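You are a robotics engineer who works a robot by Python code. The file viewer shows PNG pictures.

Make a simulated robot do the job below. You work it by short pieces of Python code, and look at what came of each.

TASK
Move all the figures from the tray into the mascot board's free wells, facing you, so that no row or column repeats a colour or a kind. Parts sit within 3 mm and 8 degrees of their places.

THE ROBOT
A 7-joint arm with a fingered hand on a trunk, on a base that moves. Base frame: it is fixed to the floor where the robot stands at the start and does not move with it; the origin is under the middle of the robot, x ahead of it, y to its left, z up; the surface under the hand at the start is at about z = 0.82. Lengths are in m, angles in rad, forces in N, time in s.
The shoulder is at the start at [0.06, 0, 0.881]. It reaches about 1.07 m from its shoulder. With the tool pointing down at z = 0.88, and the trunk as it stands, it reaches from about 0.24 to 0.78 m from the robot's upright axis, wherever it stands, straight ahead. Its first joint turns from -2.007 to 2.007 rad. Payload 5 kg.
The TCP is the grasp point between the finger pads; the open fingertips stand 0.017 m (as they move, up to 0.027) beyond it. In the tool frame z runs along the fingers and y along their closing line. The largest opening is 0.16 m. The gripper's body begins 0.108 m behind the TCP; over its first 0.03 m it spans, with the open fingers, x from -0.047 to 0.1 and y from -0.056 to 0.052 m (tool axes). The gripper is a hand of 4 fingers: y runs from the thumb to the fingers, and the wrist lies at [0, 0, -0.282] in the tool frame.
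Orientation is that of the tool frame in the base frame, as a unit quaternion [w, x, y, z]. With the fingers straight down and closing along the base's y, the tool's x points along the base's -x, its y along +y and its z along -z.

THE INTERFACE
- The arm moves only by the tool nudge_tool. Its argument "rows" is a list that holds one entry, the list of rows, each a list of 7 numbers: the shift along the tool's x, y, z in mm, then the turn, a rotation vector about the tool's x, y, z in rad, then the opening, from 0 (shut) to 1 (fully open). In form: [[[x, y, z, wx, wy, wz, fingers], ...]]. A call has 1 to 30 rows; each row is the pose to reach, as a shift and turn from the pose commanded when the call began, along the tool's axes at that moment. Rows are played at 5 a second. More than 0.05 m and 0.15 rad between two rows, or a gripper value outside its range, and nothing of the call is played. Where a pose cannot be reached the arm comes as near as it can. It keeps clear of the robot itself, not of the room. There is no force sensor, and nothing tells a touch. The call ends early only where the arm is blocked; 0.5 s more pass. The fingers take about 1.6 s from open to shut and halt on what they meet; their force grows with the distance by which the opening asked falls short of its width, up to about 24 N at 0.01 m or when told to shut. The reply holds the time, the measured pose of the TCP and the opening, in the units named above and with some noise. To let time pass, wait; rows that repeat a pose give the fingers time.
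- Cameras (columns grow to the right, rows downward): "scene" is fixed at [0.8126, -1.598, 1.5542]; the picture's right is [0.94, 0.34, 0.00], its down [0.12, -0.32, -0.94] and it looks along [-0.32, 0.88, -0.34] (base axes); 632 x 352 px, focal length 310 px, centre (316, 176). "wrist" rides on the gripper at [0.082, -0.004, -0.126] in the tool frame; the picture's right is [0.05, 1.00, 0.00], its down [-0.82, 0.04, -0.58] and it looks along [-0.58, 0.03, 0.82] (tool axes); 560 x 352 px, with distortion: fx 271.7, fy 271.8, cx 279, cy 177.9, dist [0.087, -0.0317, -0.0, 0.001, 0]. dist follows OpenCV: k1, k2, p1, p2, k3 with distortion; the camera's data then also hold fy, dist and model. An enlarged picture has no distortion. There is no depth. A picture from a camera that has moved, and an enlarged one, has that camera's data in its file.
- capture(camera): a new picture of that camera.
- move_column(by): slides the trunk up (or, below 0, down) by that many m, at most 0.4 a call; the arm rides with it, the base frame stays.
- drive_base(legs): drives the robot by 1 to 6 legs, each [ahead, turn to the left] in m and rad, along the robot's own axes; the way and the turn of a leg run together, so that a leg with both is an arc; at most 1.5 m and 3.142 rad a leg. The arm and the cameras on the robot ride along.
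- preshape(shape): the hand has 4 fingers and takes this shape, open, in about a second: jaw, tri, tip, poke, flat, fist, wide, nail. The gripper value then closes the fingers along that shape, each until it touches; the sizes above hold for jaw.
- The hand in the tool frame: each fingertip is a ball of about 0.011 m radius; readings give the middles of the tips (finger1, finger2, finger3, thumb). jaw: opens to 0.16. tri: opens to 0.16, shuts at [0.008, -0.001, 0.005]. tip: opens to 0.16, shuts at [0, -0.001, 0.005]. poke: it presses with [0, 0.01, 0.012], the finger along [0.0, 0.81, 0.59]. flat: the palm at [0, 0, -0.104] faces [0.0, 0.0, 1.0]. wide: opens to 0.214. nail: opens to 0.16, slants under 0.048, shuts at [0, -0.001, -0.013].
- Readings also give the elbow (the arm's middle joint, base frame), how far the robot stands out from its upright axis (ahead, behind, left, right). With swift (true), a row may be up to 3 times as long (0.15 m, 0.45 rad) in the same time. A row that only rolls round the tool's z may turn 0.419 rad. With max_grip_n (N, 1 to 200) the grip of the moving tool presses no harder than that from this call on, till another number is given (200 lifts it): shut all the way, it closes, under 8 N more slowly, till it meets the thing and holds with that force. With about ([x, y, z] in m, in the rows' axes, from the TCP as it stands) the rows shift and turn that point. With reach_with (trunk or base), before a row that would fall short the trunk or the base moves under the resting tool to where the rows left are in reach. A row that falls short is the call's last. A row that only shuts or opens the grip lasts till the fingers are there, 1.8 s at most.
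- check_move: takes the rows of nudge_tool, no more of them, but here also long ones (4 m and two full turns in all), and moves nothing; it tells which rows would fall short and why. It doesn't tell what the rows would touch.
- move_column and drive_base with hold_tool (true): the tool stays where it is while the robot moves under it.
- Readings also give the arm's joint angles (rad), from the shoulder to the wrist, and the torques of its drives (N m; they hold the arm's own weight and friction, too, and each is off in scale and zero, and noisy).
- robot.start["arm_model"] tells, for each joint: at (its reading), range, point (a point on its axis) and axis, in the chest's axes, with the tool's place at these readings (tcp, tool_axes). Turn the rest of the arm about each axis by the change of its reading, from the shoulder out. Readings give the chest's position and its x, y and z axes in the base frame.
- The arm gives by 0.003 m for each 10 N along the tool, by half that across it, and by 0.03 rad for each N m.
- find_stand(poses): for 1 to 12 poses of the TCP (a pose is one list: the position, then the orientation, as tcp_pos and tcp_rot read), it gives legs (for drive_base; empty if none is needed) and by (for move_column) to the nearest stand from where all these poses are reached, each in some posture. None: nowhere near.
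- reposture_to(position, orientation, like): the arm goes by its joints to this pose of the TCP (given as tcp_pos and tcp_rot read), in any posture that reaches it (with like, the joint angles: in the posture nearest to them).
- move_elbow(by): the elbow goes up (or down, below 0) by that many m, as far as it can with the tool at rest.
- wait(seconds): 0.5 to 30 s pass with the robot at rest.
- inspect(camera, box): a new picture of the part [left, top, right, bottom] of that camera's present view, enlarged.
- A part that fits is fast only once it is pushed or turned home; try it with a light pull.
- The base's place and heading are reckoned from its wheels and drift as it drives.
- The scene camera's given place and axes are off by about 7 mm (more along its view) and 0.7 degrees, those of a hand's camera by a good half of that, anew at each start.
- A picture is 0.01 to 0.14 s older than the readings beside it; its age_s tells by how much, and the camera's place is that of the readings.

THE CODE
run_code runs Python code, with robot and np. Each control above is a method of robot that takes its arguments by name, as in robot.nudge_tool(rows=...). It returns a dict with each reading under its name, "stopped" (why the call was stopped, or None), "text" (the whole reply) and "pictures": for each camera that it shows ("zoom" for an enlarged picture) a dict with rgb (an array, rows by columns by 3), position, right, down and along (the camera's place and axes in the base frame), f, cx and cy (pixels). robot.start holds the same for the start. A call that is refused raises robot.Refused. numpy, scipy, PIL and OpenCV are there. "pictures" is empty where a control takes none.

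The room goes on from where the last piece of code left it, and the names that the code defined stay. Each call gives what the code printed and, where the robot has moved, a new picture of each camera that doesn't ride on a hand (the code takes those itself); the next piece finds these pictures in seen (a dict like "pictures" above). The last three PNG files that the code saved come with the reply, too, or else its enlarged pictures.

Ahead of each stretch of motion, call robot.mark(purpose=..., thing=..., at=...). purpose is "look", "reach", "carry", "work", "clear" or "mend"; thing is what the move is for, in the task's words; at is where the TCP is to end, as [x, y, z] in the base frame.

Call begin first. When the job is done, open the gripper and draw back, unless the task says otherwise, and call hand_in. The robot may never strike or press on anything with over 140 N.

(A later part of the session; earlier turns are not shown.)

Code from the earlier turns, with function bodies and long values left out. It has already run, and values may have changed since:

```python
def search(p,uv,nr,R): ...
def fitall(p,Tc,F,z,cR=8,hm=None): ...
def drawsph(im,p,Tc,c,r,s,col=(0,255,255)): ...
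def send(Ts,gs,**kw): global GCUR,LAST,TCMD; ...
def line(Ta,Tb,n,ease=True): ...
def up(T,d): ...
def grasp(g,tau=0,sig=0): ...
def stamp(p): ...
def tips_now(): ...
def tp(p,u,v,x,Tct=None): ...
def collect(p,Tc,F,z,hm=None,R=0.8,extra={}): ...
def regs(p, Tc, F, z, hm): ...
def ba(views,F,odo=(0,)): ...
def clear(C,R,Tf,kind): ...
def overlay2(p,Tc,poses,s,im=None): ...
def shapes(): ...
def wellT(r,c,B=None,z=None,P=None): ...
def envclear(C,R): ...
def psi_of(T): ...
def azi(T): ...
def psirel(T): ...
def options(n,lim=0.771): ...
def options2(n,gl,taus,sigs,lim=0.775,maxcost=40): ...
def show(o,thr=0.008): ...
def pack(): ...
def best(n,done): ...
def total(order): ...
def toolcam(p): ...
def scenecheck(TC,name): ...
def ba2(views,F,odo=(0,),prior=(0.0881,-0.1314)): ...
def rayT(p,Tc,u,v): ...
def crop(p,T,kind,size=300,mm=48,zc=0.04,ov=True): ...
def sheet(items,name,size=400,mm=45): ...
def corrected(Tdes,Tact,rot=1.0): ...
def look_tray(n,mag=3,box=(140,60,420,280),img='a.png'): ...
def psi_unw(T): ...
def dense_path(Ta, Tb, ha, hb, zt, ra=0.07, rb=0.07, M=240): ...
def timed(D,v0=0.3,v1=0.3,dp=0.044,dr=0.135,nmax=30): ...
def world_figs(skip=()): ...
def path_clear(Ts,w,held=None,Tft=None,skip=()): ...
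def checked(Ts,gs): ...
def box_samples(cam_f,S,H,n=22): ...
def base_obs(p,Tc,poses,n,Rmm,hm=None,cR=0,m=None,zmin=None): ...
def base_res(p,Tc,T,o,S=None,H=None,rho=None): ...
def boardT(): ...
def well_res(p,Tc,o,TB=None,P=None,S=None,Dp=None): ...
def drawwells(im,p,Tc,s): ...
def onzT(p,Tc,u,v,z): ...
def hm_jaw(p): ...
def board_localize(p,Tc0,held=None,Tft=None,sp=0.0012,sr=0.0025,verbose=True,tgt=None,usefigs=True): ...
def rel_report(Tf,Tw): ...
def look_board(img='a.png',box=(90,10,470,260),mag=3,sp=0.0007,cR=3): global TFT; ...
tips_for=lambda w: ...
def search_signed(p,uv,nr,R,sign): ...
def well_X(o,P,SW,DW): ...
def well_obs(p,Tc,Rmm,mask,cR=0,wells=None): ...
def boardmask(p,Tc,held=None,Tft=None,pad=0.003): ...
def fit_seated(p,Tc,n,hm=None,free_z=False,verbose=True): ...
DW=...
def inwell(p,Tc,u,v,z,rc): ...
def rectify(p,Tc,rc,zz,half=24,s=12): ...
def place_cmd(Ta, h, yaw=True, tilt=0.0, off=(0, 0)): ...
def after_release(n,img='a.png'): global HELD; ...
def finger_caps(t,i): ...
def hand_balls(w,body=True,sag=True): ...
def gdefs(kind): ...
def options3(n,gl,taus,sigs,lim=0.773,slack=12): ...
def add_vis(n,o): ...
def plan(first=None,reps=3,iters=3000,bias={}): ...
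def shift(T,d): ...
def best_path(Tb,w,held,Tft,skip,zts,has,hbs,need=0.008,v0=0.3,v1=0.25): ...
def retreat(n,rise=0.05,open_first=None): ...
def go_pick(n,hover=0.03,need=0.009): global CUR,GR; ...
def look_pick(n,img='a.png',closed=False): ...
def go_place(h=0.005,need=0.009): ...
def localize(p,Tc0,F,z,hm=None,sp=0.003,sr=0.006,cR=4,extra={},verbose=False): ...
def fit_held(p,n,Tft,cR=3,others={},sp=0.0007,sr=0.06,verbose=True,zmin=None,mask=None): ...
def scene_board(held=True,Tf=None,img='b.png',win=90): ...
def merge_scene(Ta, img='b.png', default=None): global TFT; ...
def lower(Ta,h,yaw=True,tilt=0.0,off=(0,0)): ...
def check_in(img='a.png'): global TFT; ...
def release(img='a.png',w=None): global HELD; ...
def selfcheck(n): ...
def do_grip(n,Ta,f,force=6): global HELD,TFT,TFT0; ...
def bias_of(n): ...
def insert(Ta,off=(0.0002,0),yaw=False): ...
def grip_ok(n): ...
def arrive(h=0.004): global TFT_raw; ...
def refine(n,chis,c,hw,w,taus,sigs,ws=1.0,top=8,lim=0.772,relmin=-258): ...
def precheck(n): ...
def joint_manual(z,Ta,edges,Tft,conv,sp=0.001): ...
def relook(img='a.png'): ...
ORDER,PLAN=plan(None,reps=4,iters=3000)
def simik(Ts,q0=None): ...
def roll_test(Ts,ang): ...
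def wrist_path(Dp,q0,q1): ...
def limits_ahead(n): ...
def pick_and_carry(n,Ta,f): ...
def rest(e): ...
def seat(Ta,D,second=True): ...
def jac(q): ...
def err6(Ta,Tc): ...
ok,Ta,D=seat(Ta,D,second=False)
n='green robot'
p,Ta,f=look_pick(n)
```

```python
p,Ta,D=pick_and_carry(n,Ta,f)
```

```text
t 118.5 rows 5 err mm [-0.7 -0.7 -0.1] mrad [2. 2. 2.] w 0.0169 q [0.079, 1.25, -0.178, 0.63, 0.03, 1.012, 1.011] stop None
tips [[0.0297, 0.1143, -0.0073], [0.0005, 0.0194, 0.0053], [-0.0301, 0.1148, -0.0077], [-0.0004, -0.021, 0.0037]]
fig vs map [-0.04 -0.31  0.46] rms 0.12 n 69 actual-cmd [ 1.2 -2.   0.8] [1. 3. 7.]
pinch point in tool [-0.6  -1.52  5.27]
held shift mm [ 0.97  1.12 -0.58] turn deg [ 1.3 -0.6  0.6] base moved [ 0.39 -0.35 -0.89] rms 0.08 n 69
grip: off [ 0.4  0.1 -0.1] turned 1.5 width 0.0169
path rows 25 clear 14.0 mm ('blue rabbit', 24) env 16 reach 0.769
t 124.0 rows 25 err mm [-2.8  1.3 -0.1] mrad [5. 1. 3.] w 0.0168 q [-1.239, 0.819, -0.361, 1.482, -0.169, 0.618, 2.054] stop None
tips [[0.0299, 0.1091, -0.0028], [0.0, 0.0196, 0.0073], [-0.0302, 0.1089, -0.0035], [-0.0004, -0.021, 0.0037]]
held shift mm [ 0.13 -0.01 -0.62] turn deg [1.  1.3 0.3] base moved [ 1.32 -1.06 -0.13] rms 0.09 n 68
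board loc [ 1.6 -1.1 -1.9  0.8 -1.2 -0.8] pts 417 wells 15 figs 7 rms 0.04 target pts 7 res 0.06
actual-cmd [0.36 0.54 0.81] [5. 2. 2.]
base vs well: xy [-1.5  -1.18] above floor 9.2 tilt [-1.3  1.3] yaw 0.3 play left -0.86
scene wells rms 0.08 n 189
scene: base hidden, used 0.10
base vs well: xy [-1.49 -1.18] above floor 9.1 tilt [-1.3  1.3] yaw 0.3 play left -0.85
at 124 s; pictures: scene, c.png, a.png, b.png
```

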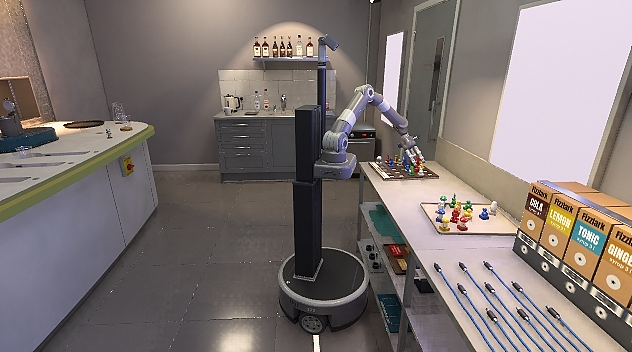

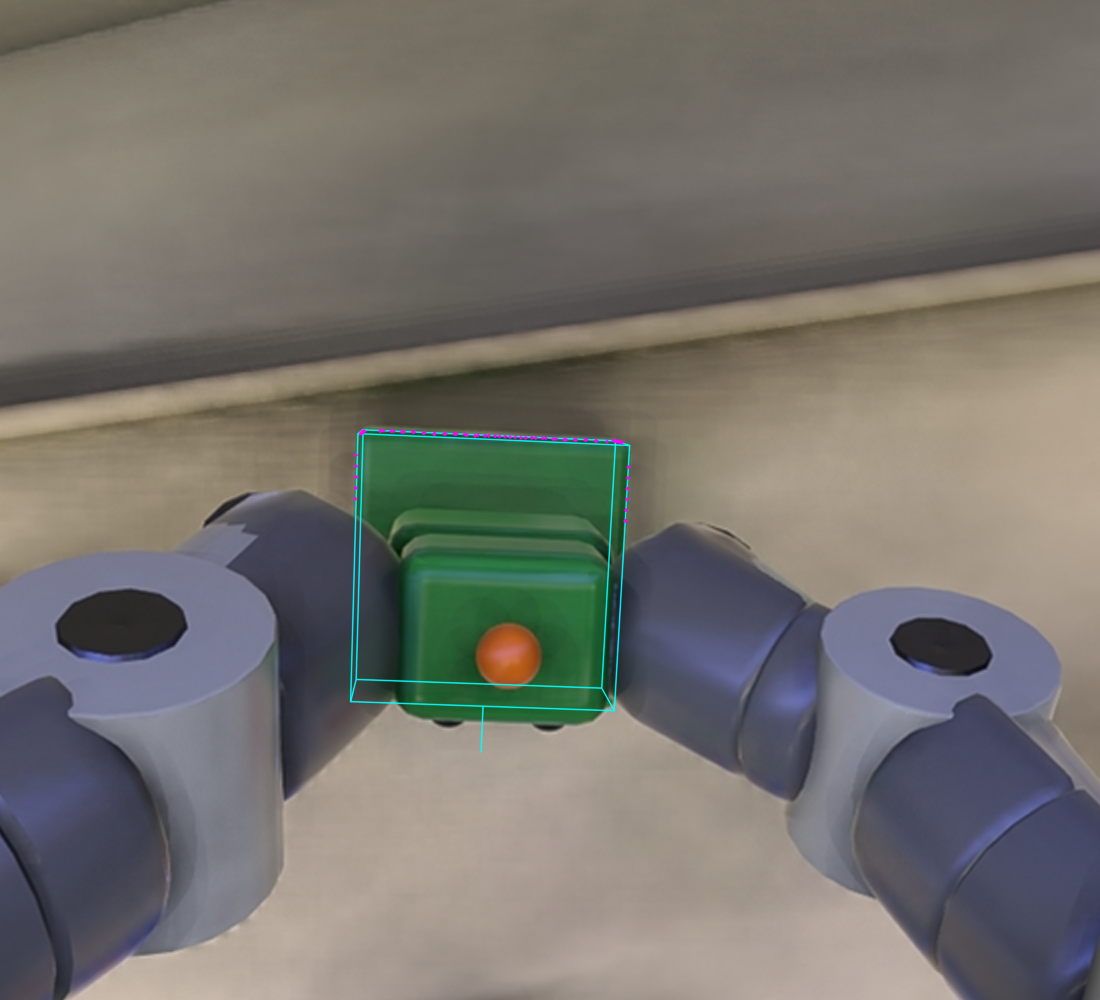

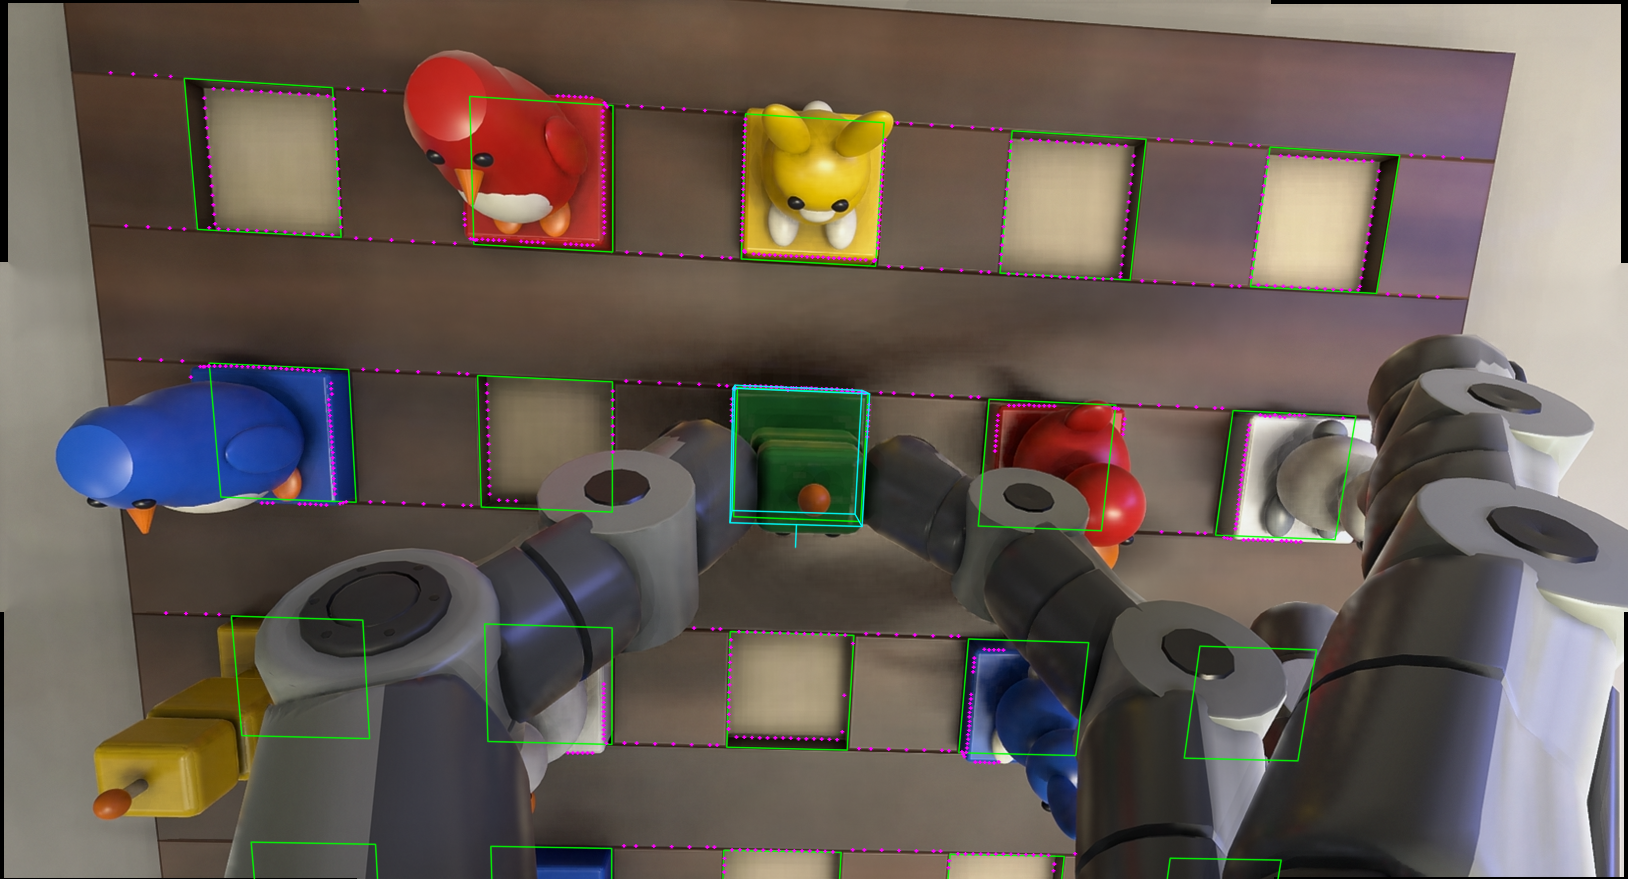

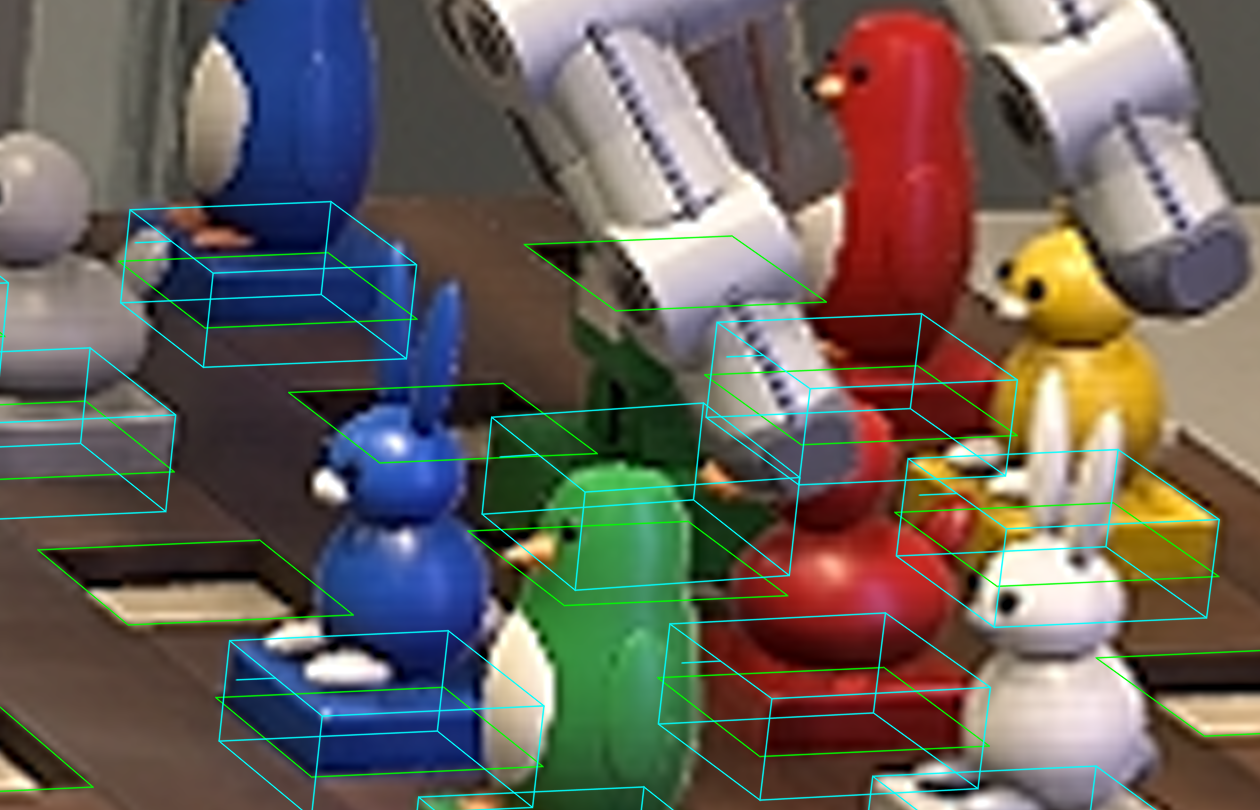

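```python
lower(Ta,DW+0.0015,off=0.3*D[:2,3])
p,Ta,D=relook('c.png')
```

```text
t 124.7 rows 3 err mm [-1.6  0.4  1.6] mrad [5. 1. 8.] w 0.0168 q [-1.239, 0.813, -0.361, 1.491, -0.168, 0.613, 2.054] stop None
board loc [ 2.5 -1.3 -1.8  2.5 -1.3 -1.1] pts 415 wells 15 figs 7 rms 0.05 target pts 7 res 0.07
actual-cmd [ 0.39 -0.32  2.02]
pinch check: moved [-0.24  0.14  0.37]
base vs well: xy [-0.07  0.37] above floor 9.5 tilt [-1.4  1.3] yaw 0.3 play left 0.28
at 125 s; pictures: scene, c.png
```

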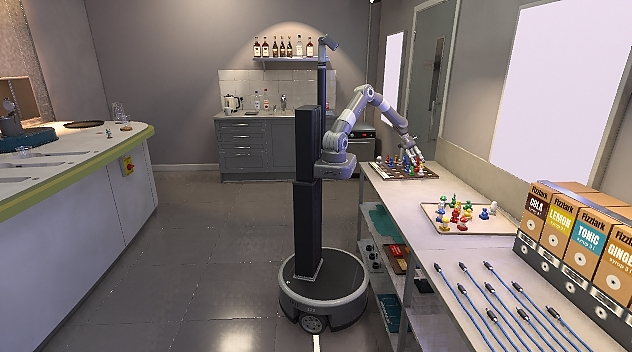

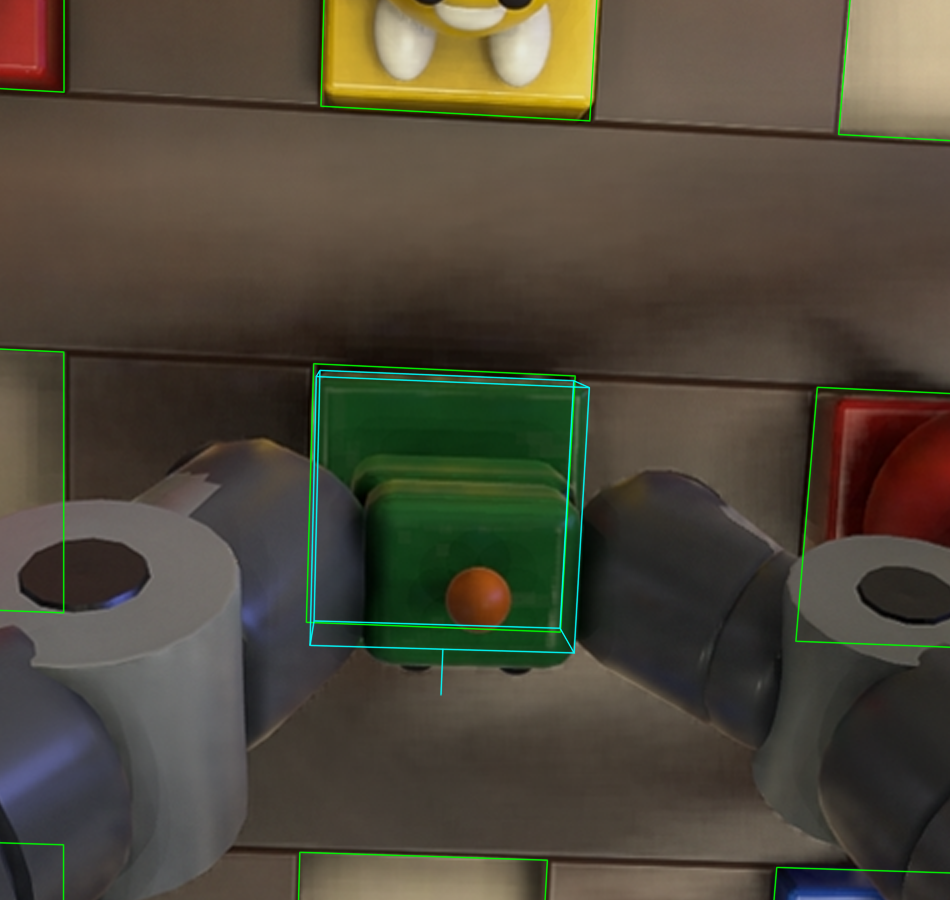

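```python
ok,Ta,D=seat(Ta,D,second=False)
```

```text
t 125.8 rows 4 err mm [-1.9 -0.2  1.3] mrad [5. 1. 8.] w 0.0168 q [-1.241, 0.826, -0.361, 1.496, -0.162, 0.593, 2.063] stop None
board loc [ 1.5 -1.  -2.2  2.  -1.5 -0.8] pts 412 wells 16 figs 8 rms 0.05 
if it has not moved in the pinch: base vs well: xy [0.63 0.56] above floor 1.2 tilt [-1.3  1.4] yaw 0.3 play left 0.00
held shift mm [ 0.12  0.05 -0.55] turn deg [ 0.4  0.2 -1. ] base moved [ 0.22  0.06 -0.51] rms 0.06 n 40
base vs well: xy [0.64 0.61] above floor 1.8 tilt [-1.3  1.5] yaw 1.4 play left -0.33
seated tilt 2.0
at 126 s; pictures: scene, a.png
```

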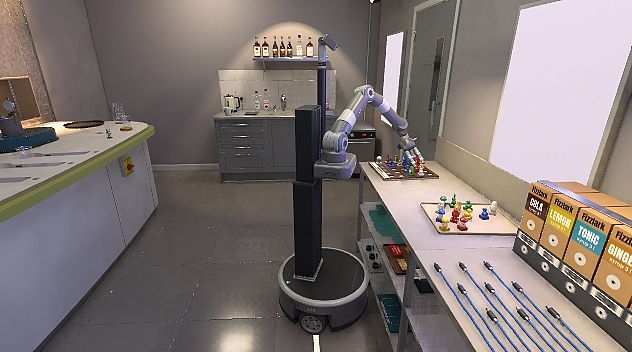

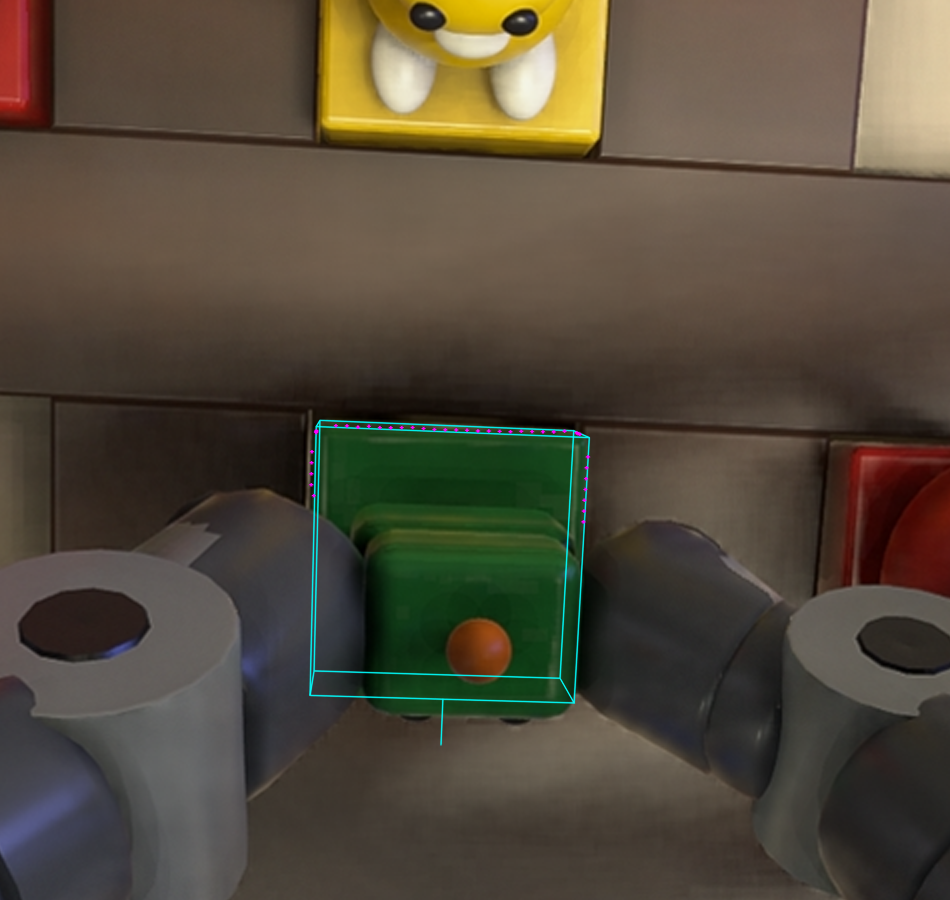

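```python
p=release('c.png')
n='white penguin'
print(limits_ahead(n))
print(precheck(n))
```

```text
t 127.9 rows 4 err mm [-2.1 -1.7  2.9] mrad [5. 1. 8.] w 0.0308 q [-1.248, 0.764, -0.374, 1.489, -0.183, 0.668, 2.025] stop None
board loc [ 3.2 -0.9 -1.7  1.9 -3.  -1.4] pts 478 wells 18 figs 8 rms 0.04 
green robot in well: xy [0.42 0.5 ] z 1.87 yaw 0.2 n 67 rms 0.05
green robot in well: xy [0.68 0.58] z 0.00 yaw 0.3 n 66 rms 0.11
joints ahead: q5 -0.46..0.00 q6 0.58..1.33 q7 -0.57..2.01
True
whole way in reach: True
True
at 128 s; pictures: scene, c.png
```

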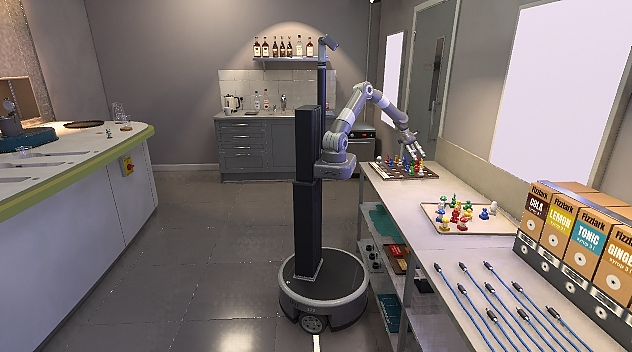

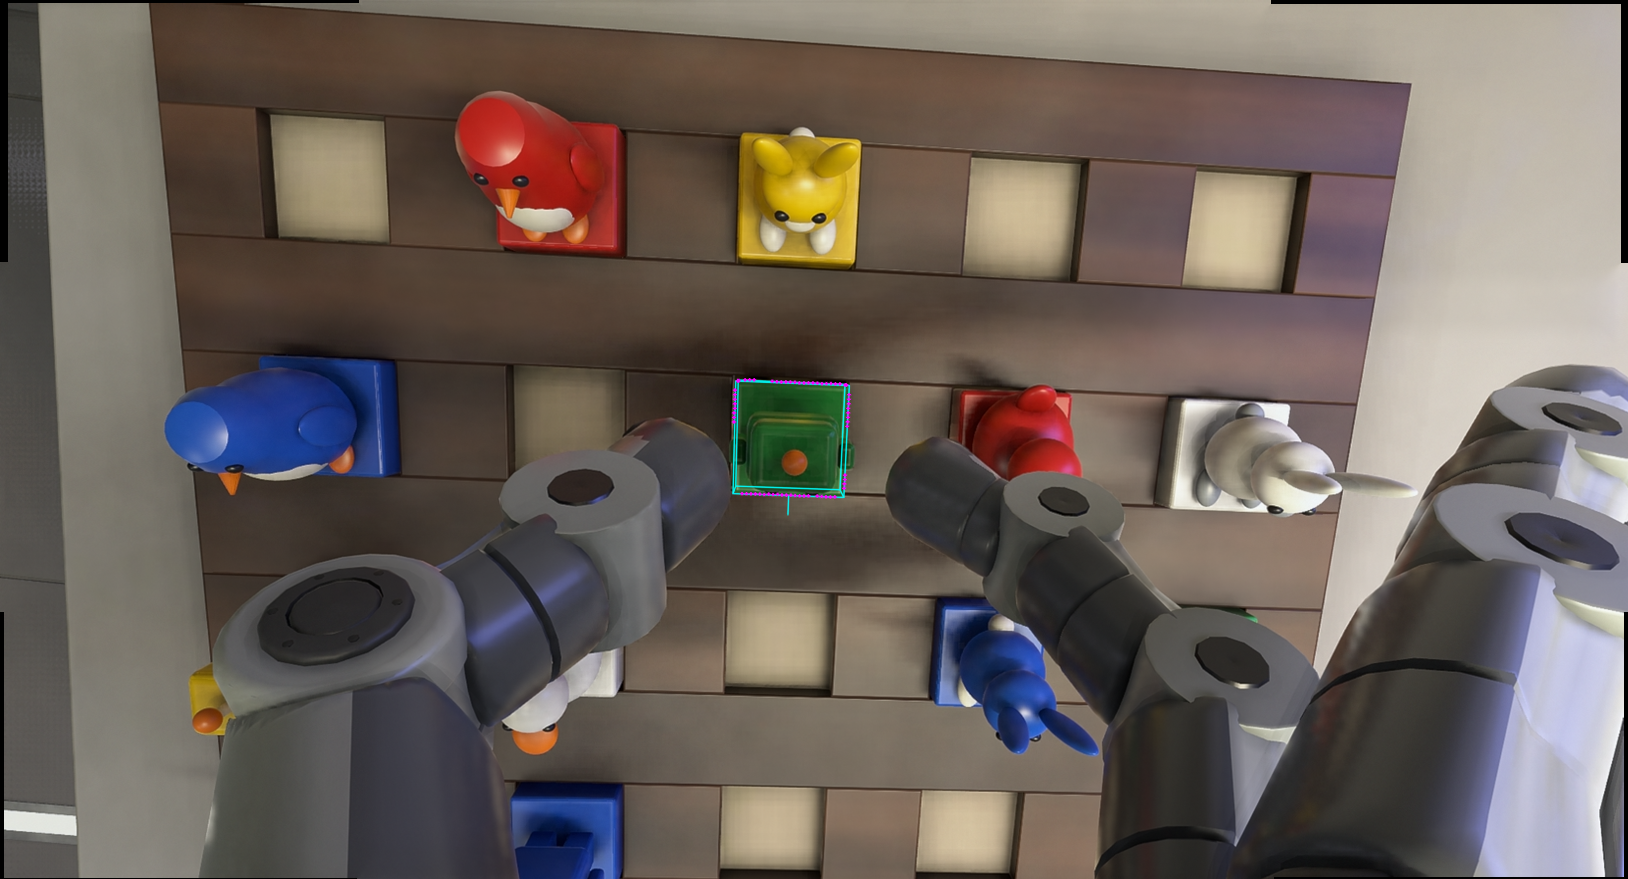

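```python
go_pick(n)
p,Ta,f=look_pick(n)
```

```text
path rows 21 clear 25.0 mm ('green robot', 0) env 16 reach 0.769
t 132.6 rows 21 err mm [-0.3  1.8 -0.7] mrad [4. 6. 1.] w 0.0319 q [0.129, 1.213, 0.031, 0.606, -0.12, 1.265, 0.403] stop None
loc 4 [ 1.7 -0.2 -0.1  0.1  2.5 -4.5] rms 0.14
fig vs map [ 0.95  0.18 -0.68] rms 0.14 n 96 actual-cmd [-0.5  0.7 -0.9] [2. 5. 4.]
at 133 s; pictures: scene, a.png
```

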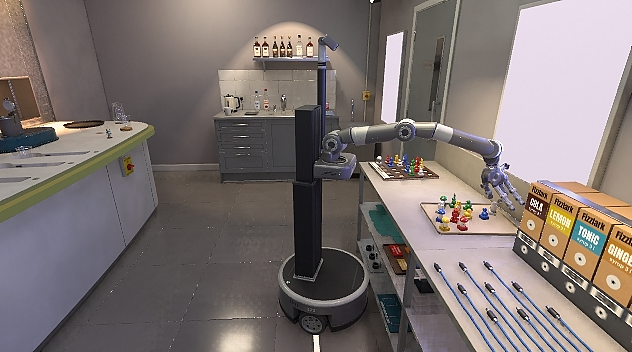

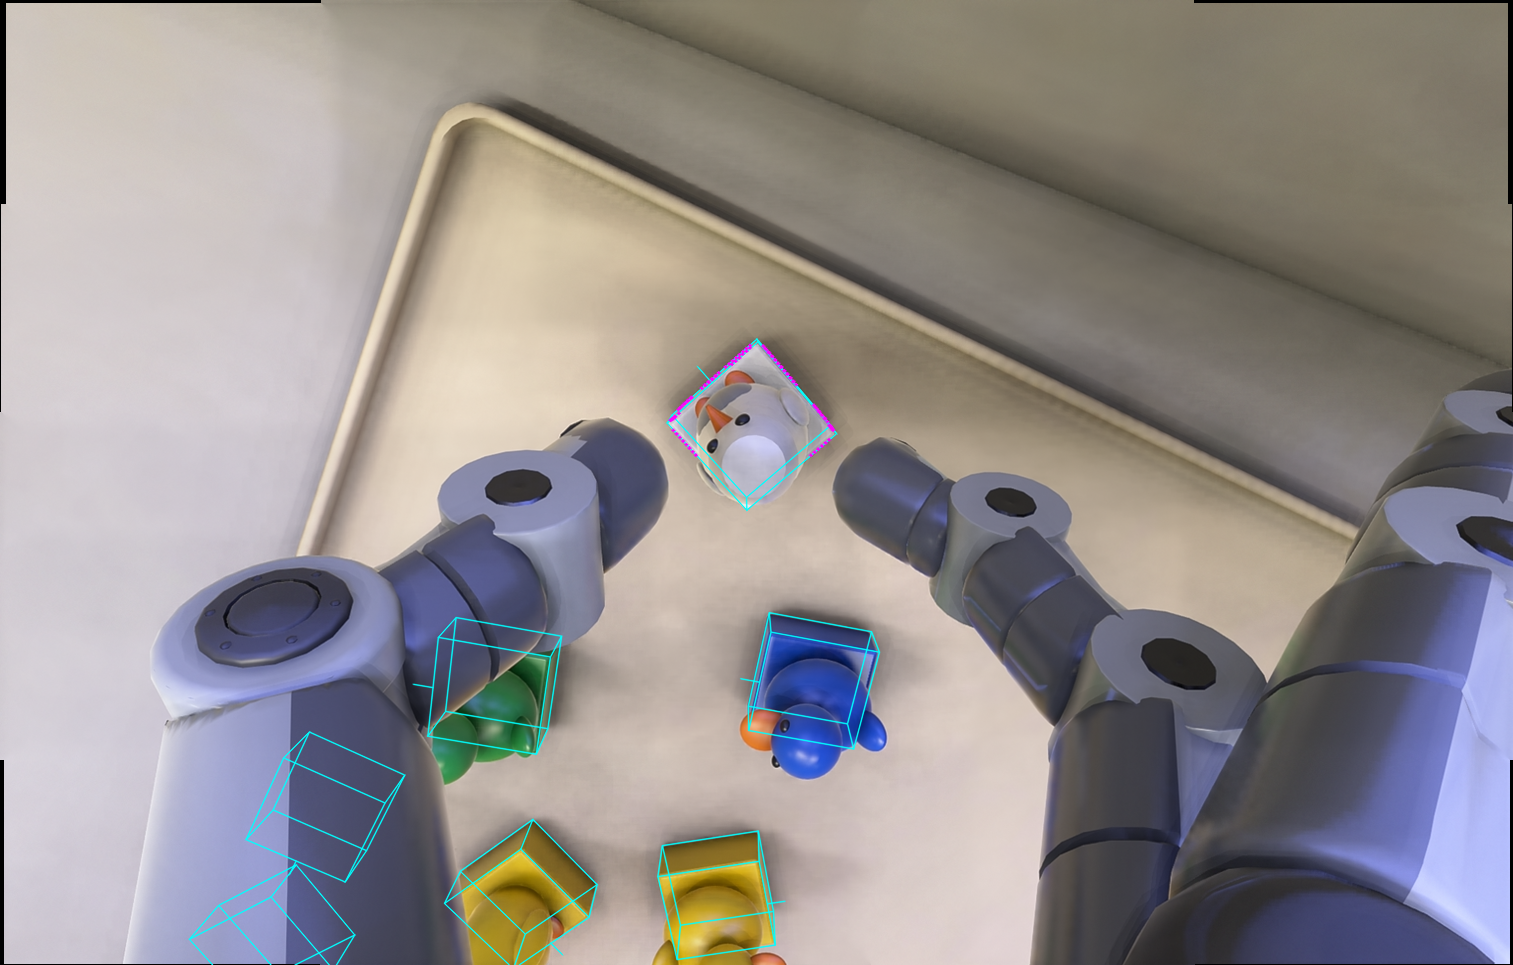

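```python
p,Ta,D=pick_and_carry(n,Ta,f)
```

```text
t 134.9 rows 5 err mm [ 1.   1.4 -0.8] mrad [3. 8. 4.] w 0.0205 q [0.129, 1.257, 0.033, 0.595, -0.106, 1.223, 0.419] stop None
tips [[0.0295, 0.1106, -0.0041], [0.0002, 0.0186, 0.0056], [-0.0296, 0.1144, -0.0058], [0.0004, -0.0232, 0.0032]]
loc 3 [ 1.  -0.1 -0.2 -0.3  1.6 -2.7] rms 0.08
fig vs map [ 0.93  0.02 -0.82] rms 0.06 n 61 actual-cmd [ 0.9  0.3 -1.6] [ 2. 11.  8.]
pinch point in tool [-0.57 -1.57  3.86]
held shift mm [0.67 0.4  0.31] turn deg [ 0.4 -0.8  0.1] base moved [-0.05 -0.    0.03] rms 0.06 n 48
grip: off [ 0.1 -0.7 -0.6] turned 0.7 width 0.0205
path rows 24 clear 11.0 mm ('white duck', 23) env 16 reach 0.770
t 140.1 rows 24 err mm [-0.8  1.2  0.1] mrad [2. 5. 0.] w 0.0202 q [-0.468, 0.894, 0.593, 1.438, -0.454, 1.196, -0.555] stop None
tips [[0.03, 0.0971, 0.0045], [0.0002, 0.0186, 0.0056], [-0.0306, 0.0948, 0.0044], [0.0006, -0.0215, 0.0043]]
held shift mm [0.13 0.61 0.05] turn deg [0.9 0.2 0.2] base moved [ 0.31 -0.29  0.1 ] rms 0.04 n 45
board loc [ 2.1  0.9 -1.3  2.3 -0.6  0. ] pts 339 wells 17 figs 7 rms 0.02 target pts 6 res 0.09
actual-cmd [-0.32  1.23  0.9 ] [-1.  4. -1.]
base vs well: xy [ 0.68 -0.8 ] above floor 8.7 tilt [ 0.5 -1.1] yaw 0.1 play left -0.09
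scene wells rms 0.08 n 188
scene: right/up 0.12 0.38  along ray -0.46 (sd 0.28, n 86) used 0.10
base vs well: xy [ 0.67 -0.79] above floor 8.6 tilt [ 0.5 -1.1] yaw 0.1 play left -0.08
at 140 s; pictures: scene, c.png, a.png, b.png
```

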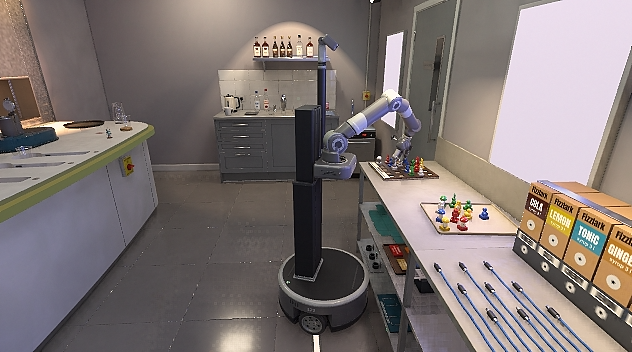

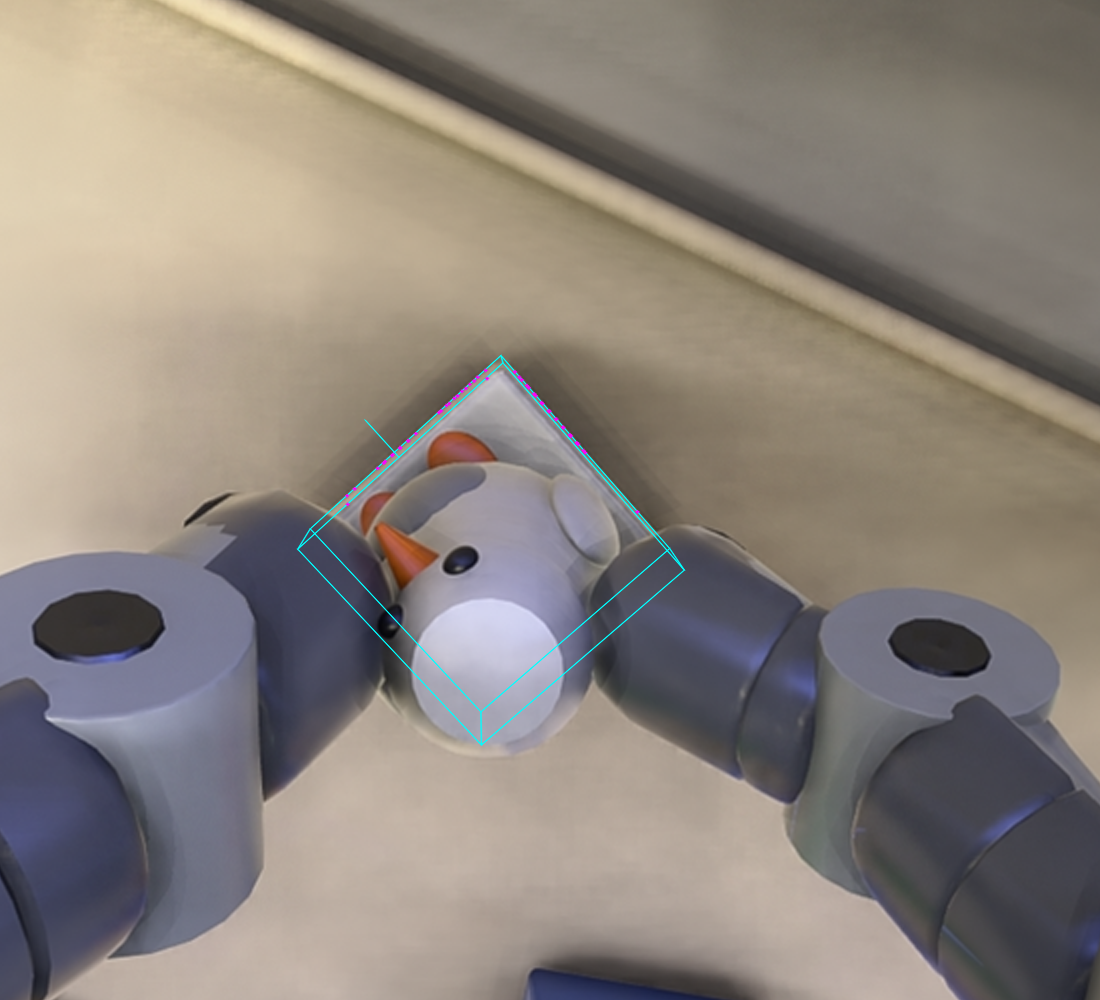

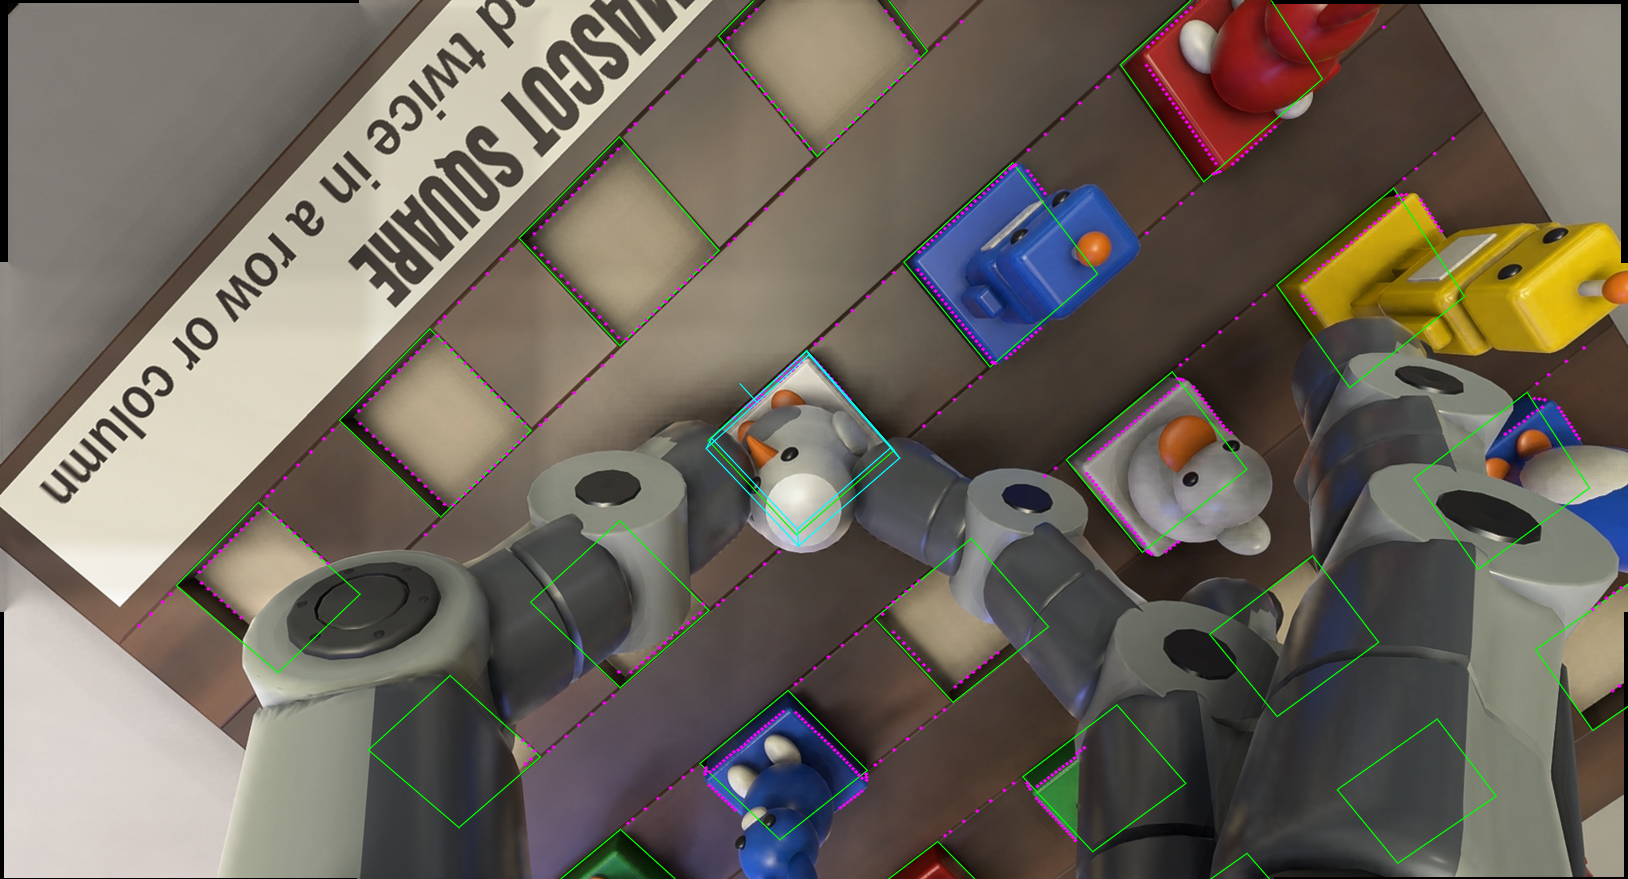

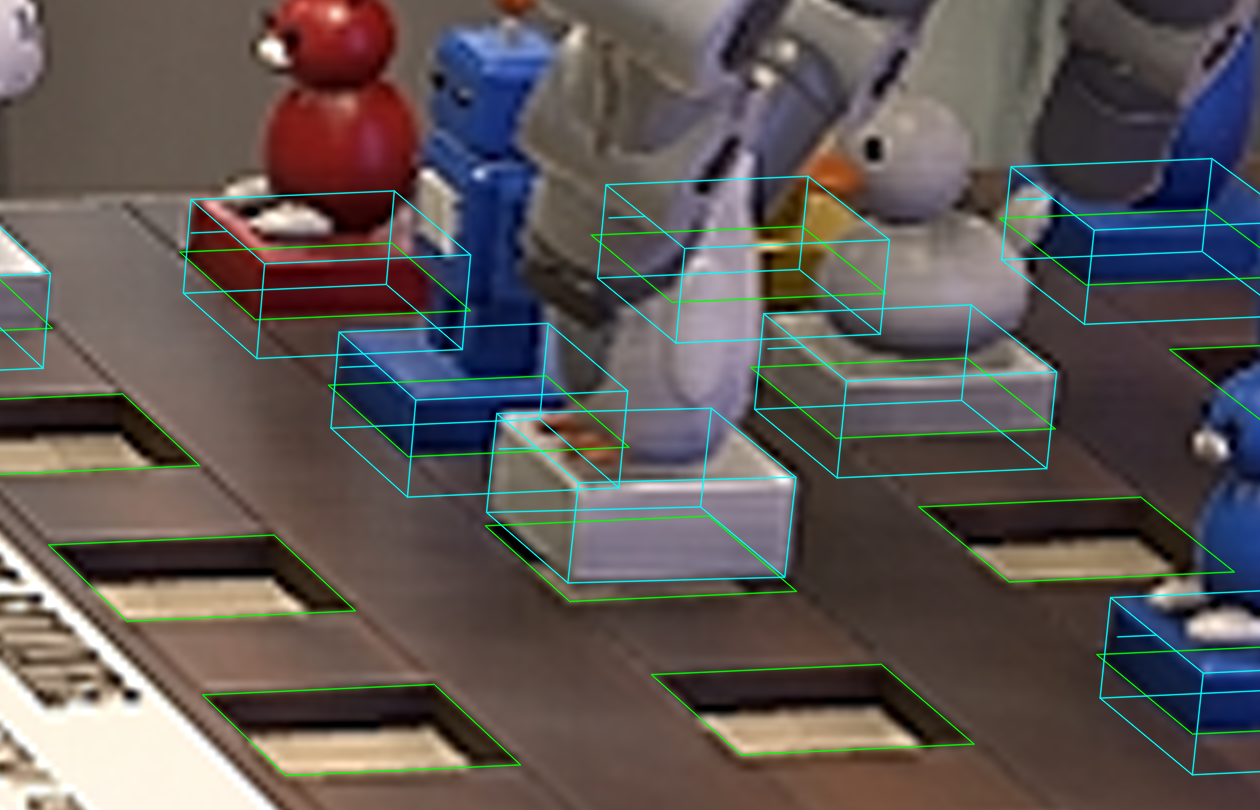

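```python
ok,Ta,D=seat(Ta,D)
```

```text
t 141.2 rows 4 err mm [-0.9 -0.1 -0.2] mrad [ 1.  1. -2.] w 0.0198 q [-0.468, 0.902, 0.59, 1.442, -0.452, 1.18, -0.552] stop None
board loc [ 1.6  1.7 -1.9 -1.5 -0.1 -0.4] pts 334 wells 17 figs 7 rms 0.02 
if it has not moved in the pinch: base vs well: xy [-0.01  0.55] above floor 1.0 tilt [ 0.6 -0.7] yaw 0.1 play left 0.14
held shift mm [ 0.01 -0.15  0.01] turn deg [ 0.5  0.2 -0. ] base moved [ 0.22 -0.63  0.07] rms 0.01 n 20
base vs well: xy [0.59 0.84] above floor 1.0 tilt [ 0.8 -1.2] yaw 0.3 play left -0.20
seated tilt 1.5
at 141 s; pictures: scene, a.png
```

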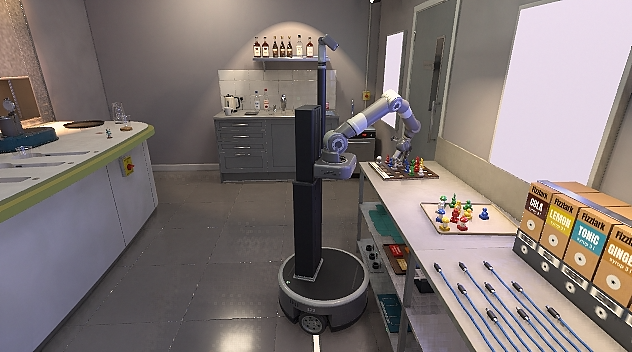

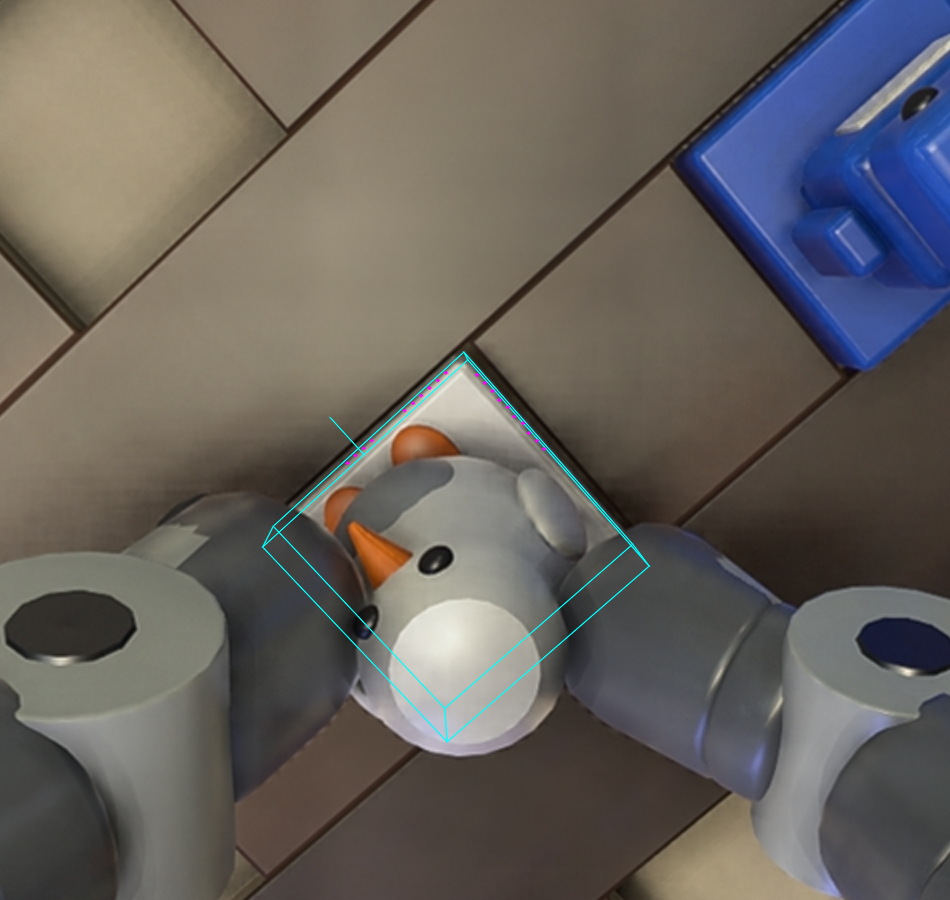

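```python
p=release('c.png')
n='blue duck'
print(limits_ahead(n))
print(precheck(n))
```

```text
t 143.3 rows 4 err mm [-0.3 -0.2  1.2] mrad [ 3.  0. -2.] w 0.0325 q [-0.447, 0.846, 0.628, 1.433, -0.476, 1.262, -0.557] stop None
board loc [ 1.   0.7 -2.3 -1.1  0.6  1.7] pts 428 wells 20 figs 9 rms 0.02 
white penguin in well: xy [-0.01  0.27] z 1.75 yaw 0.2 n 52 rms 0.03
white penguin in well: xy [-0.19  0.43] z 0.00 yaw 0.2 n 51 rms 0.14
joints ahead: q5 -0.81..-0.46 q6 0.80..1.55 q7 -0.97..-0.57
True
whole way in reach: True
True
at 143 s; pictures: scene, c.png
```

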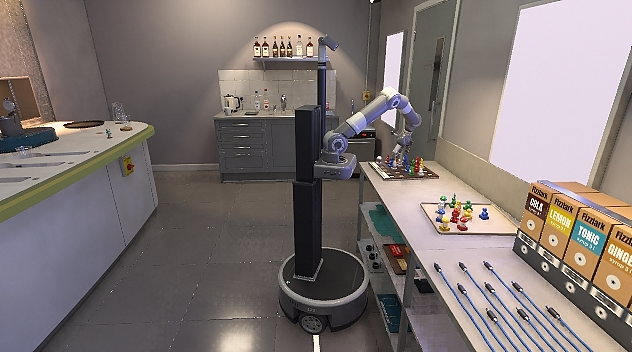

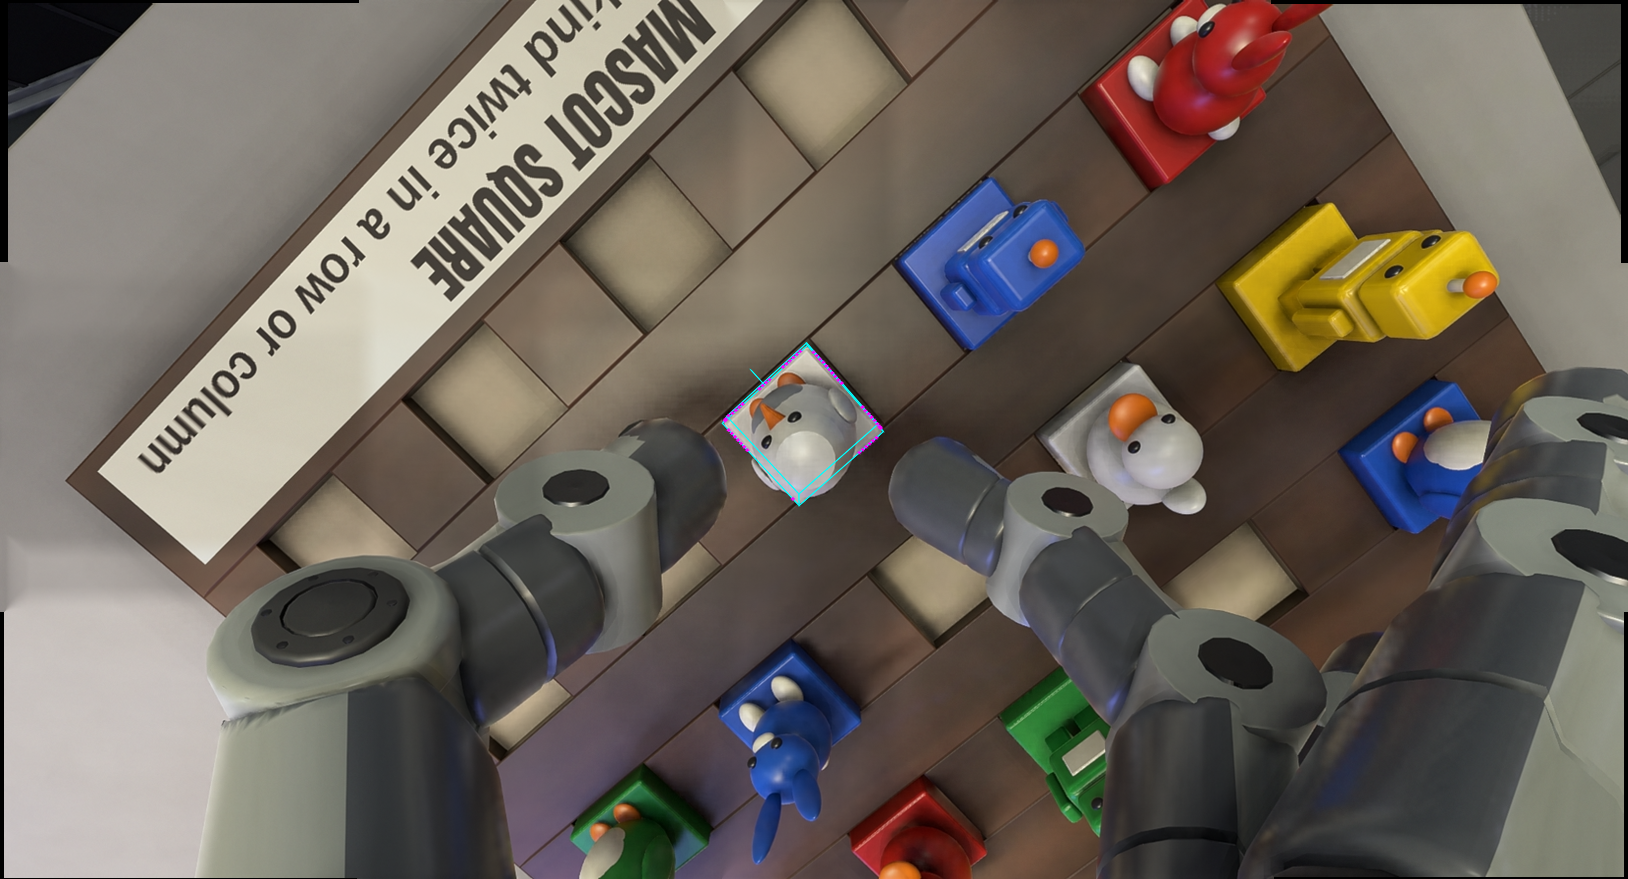

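```python
go_pick(n)
p,Ta,f=look_pick(n)
```

```text
path rows 22 clear 25.6 mm ('white penguin', 0) env 17 reach 0.770
t 148.3 rows 22 err mm [ 0.4  0.8 -0. ] mrad [3. 4. 4.] w 0.0325 q [0.171, 1.204, 0.183, 0.614, -0.625, 1.473, -0.949] stop None
loc 5 [ 2.  -0.1  0.   0.2  1.9  0.5] rms 0.06
fig vs map [-0.04 -0.01  0.02] rms 0.09 n 104 actual-cmd [ 0.6  0.4 -0.3] [-0.  3.  6.]
at 148 s; pictures: scene, a.png
```

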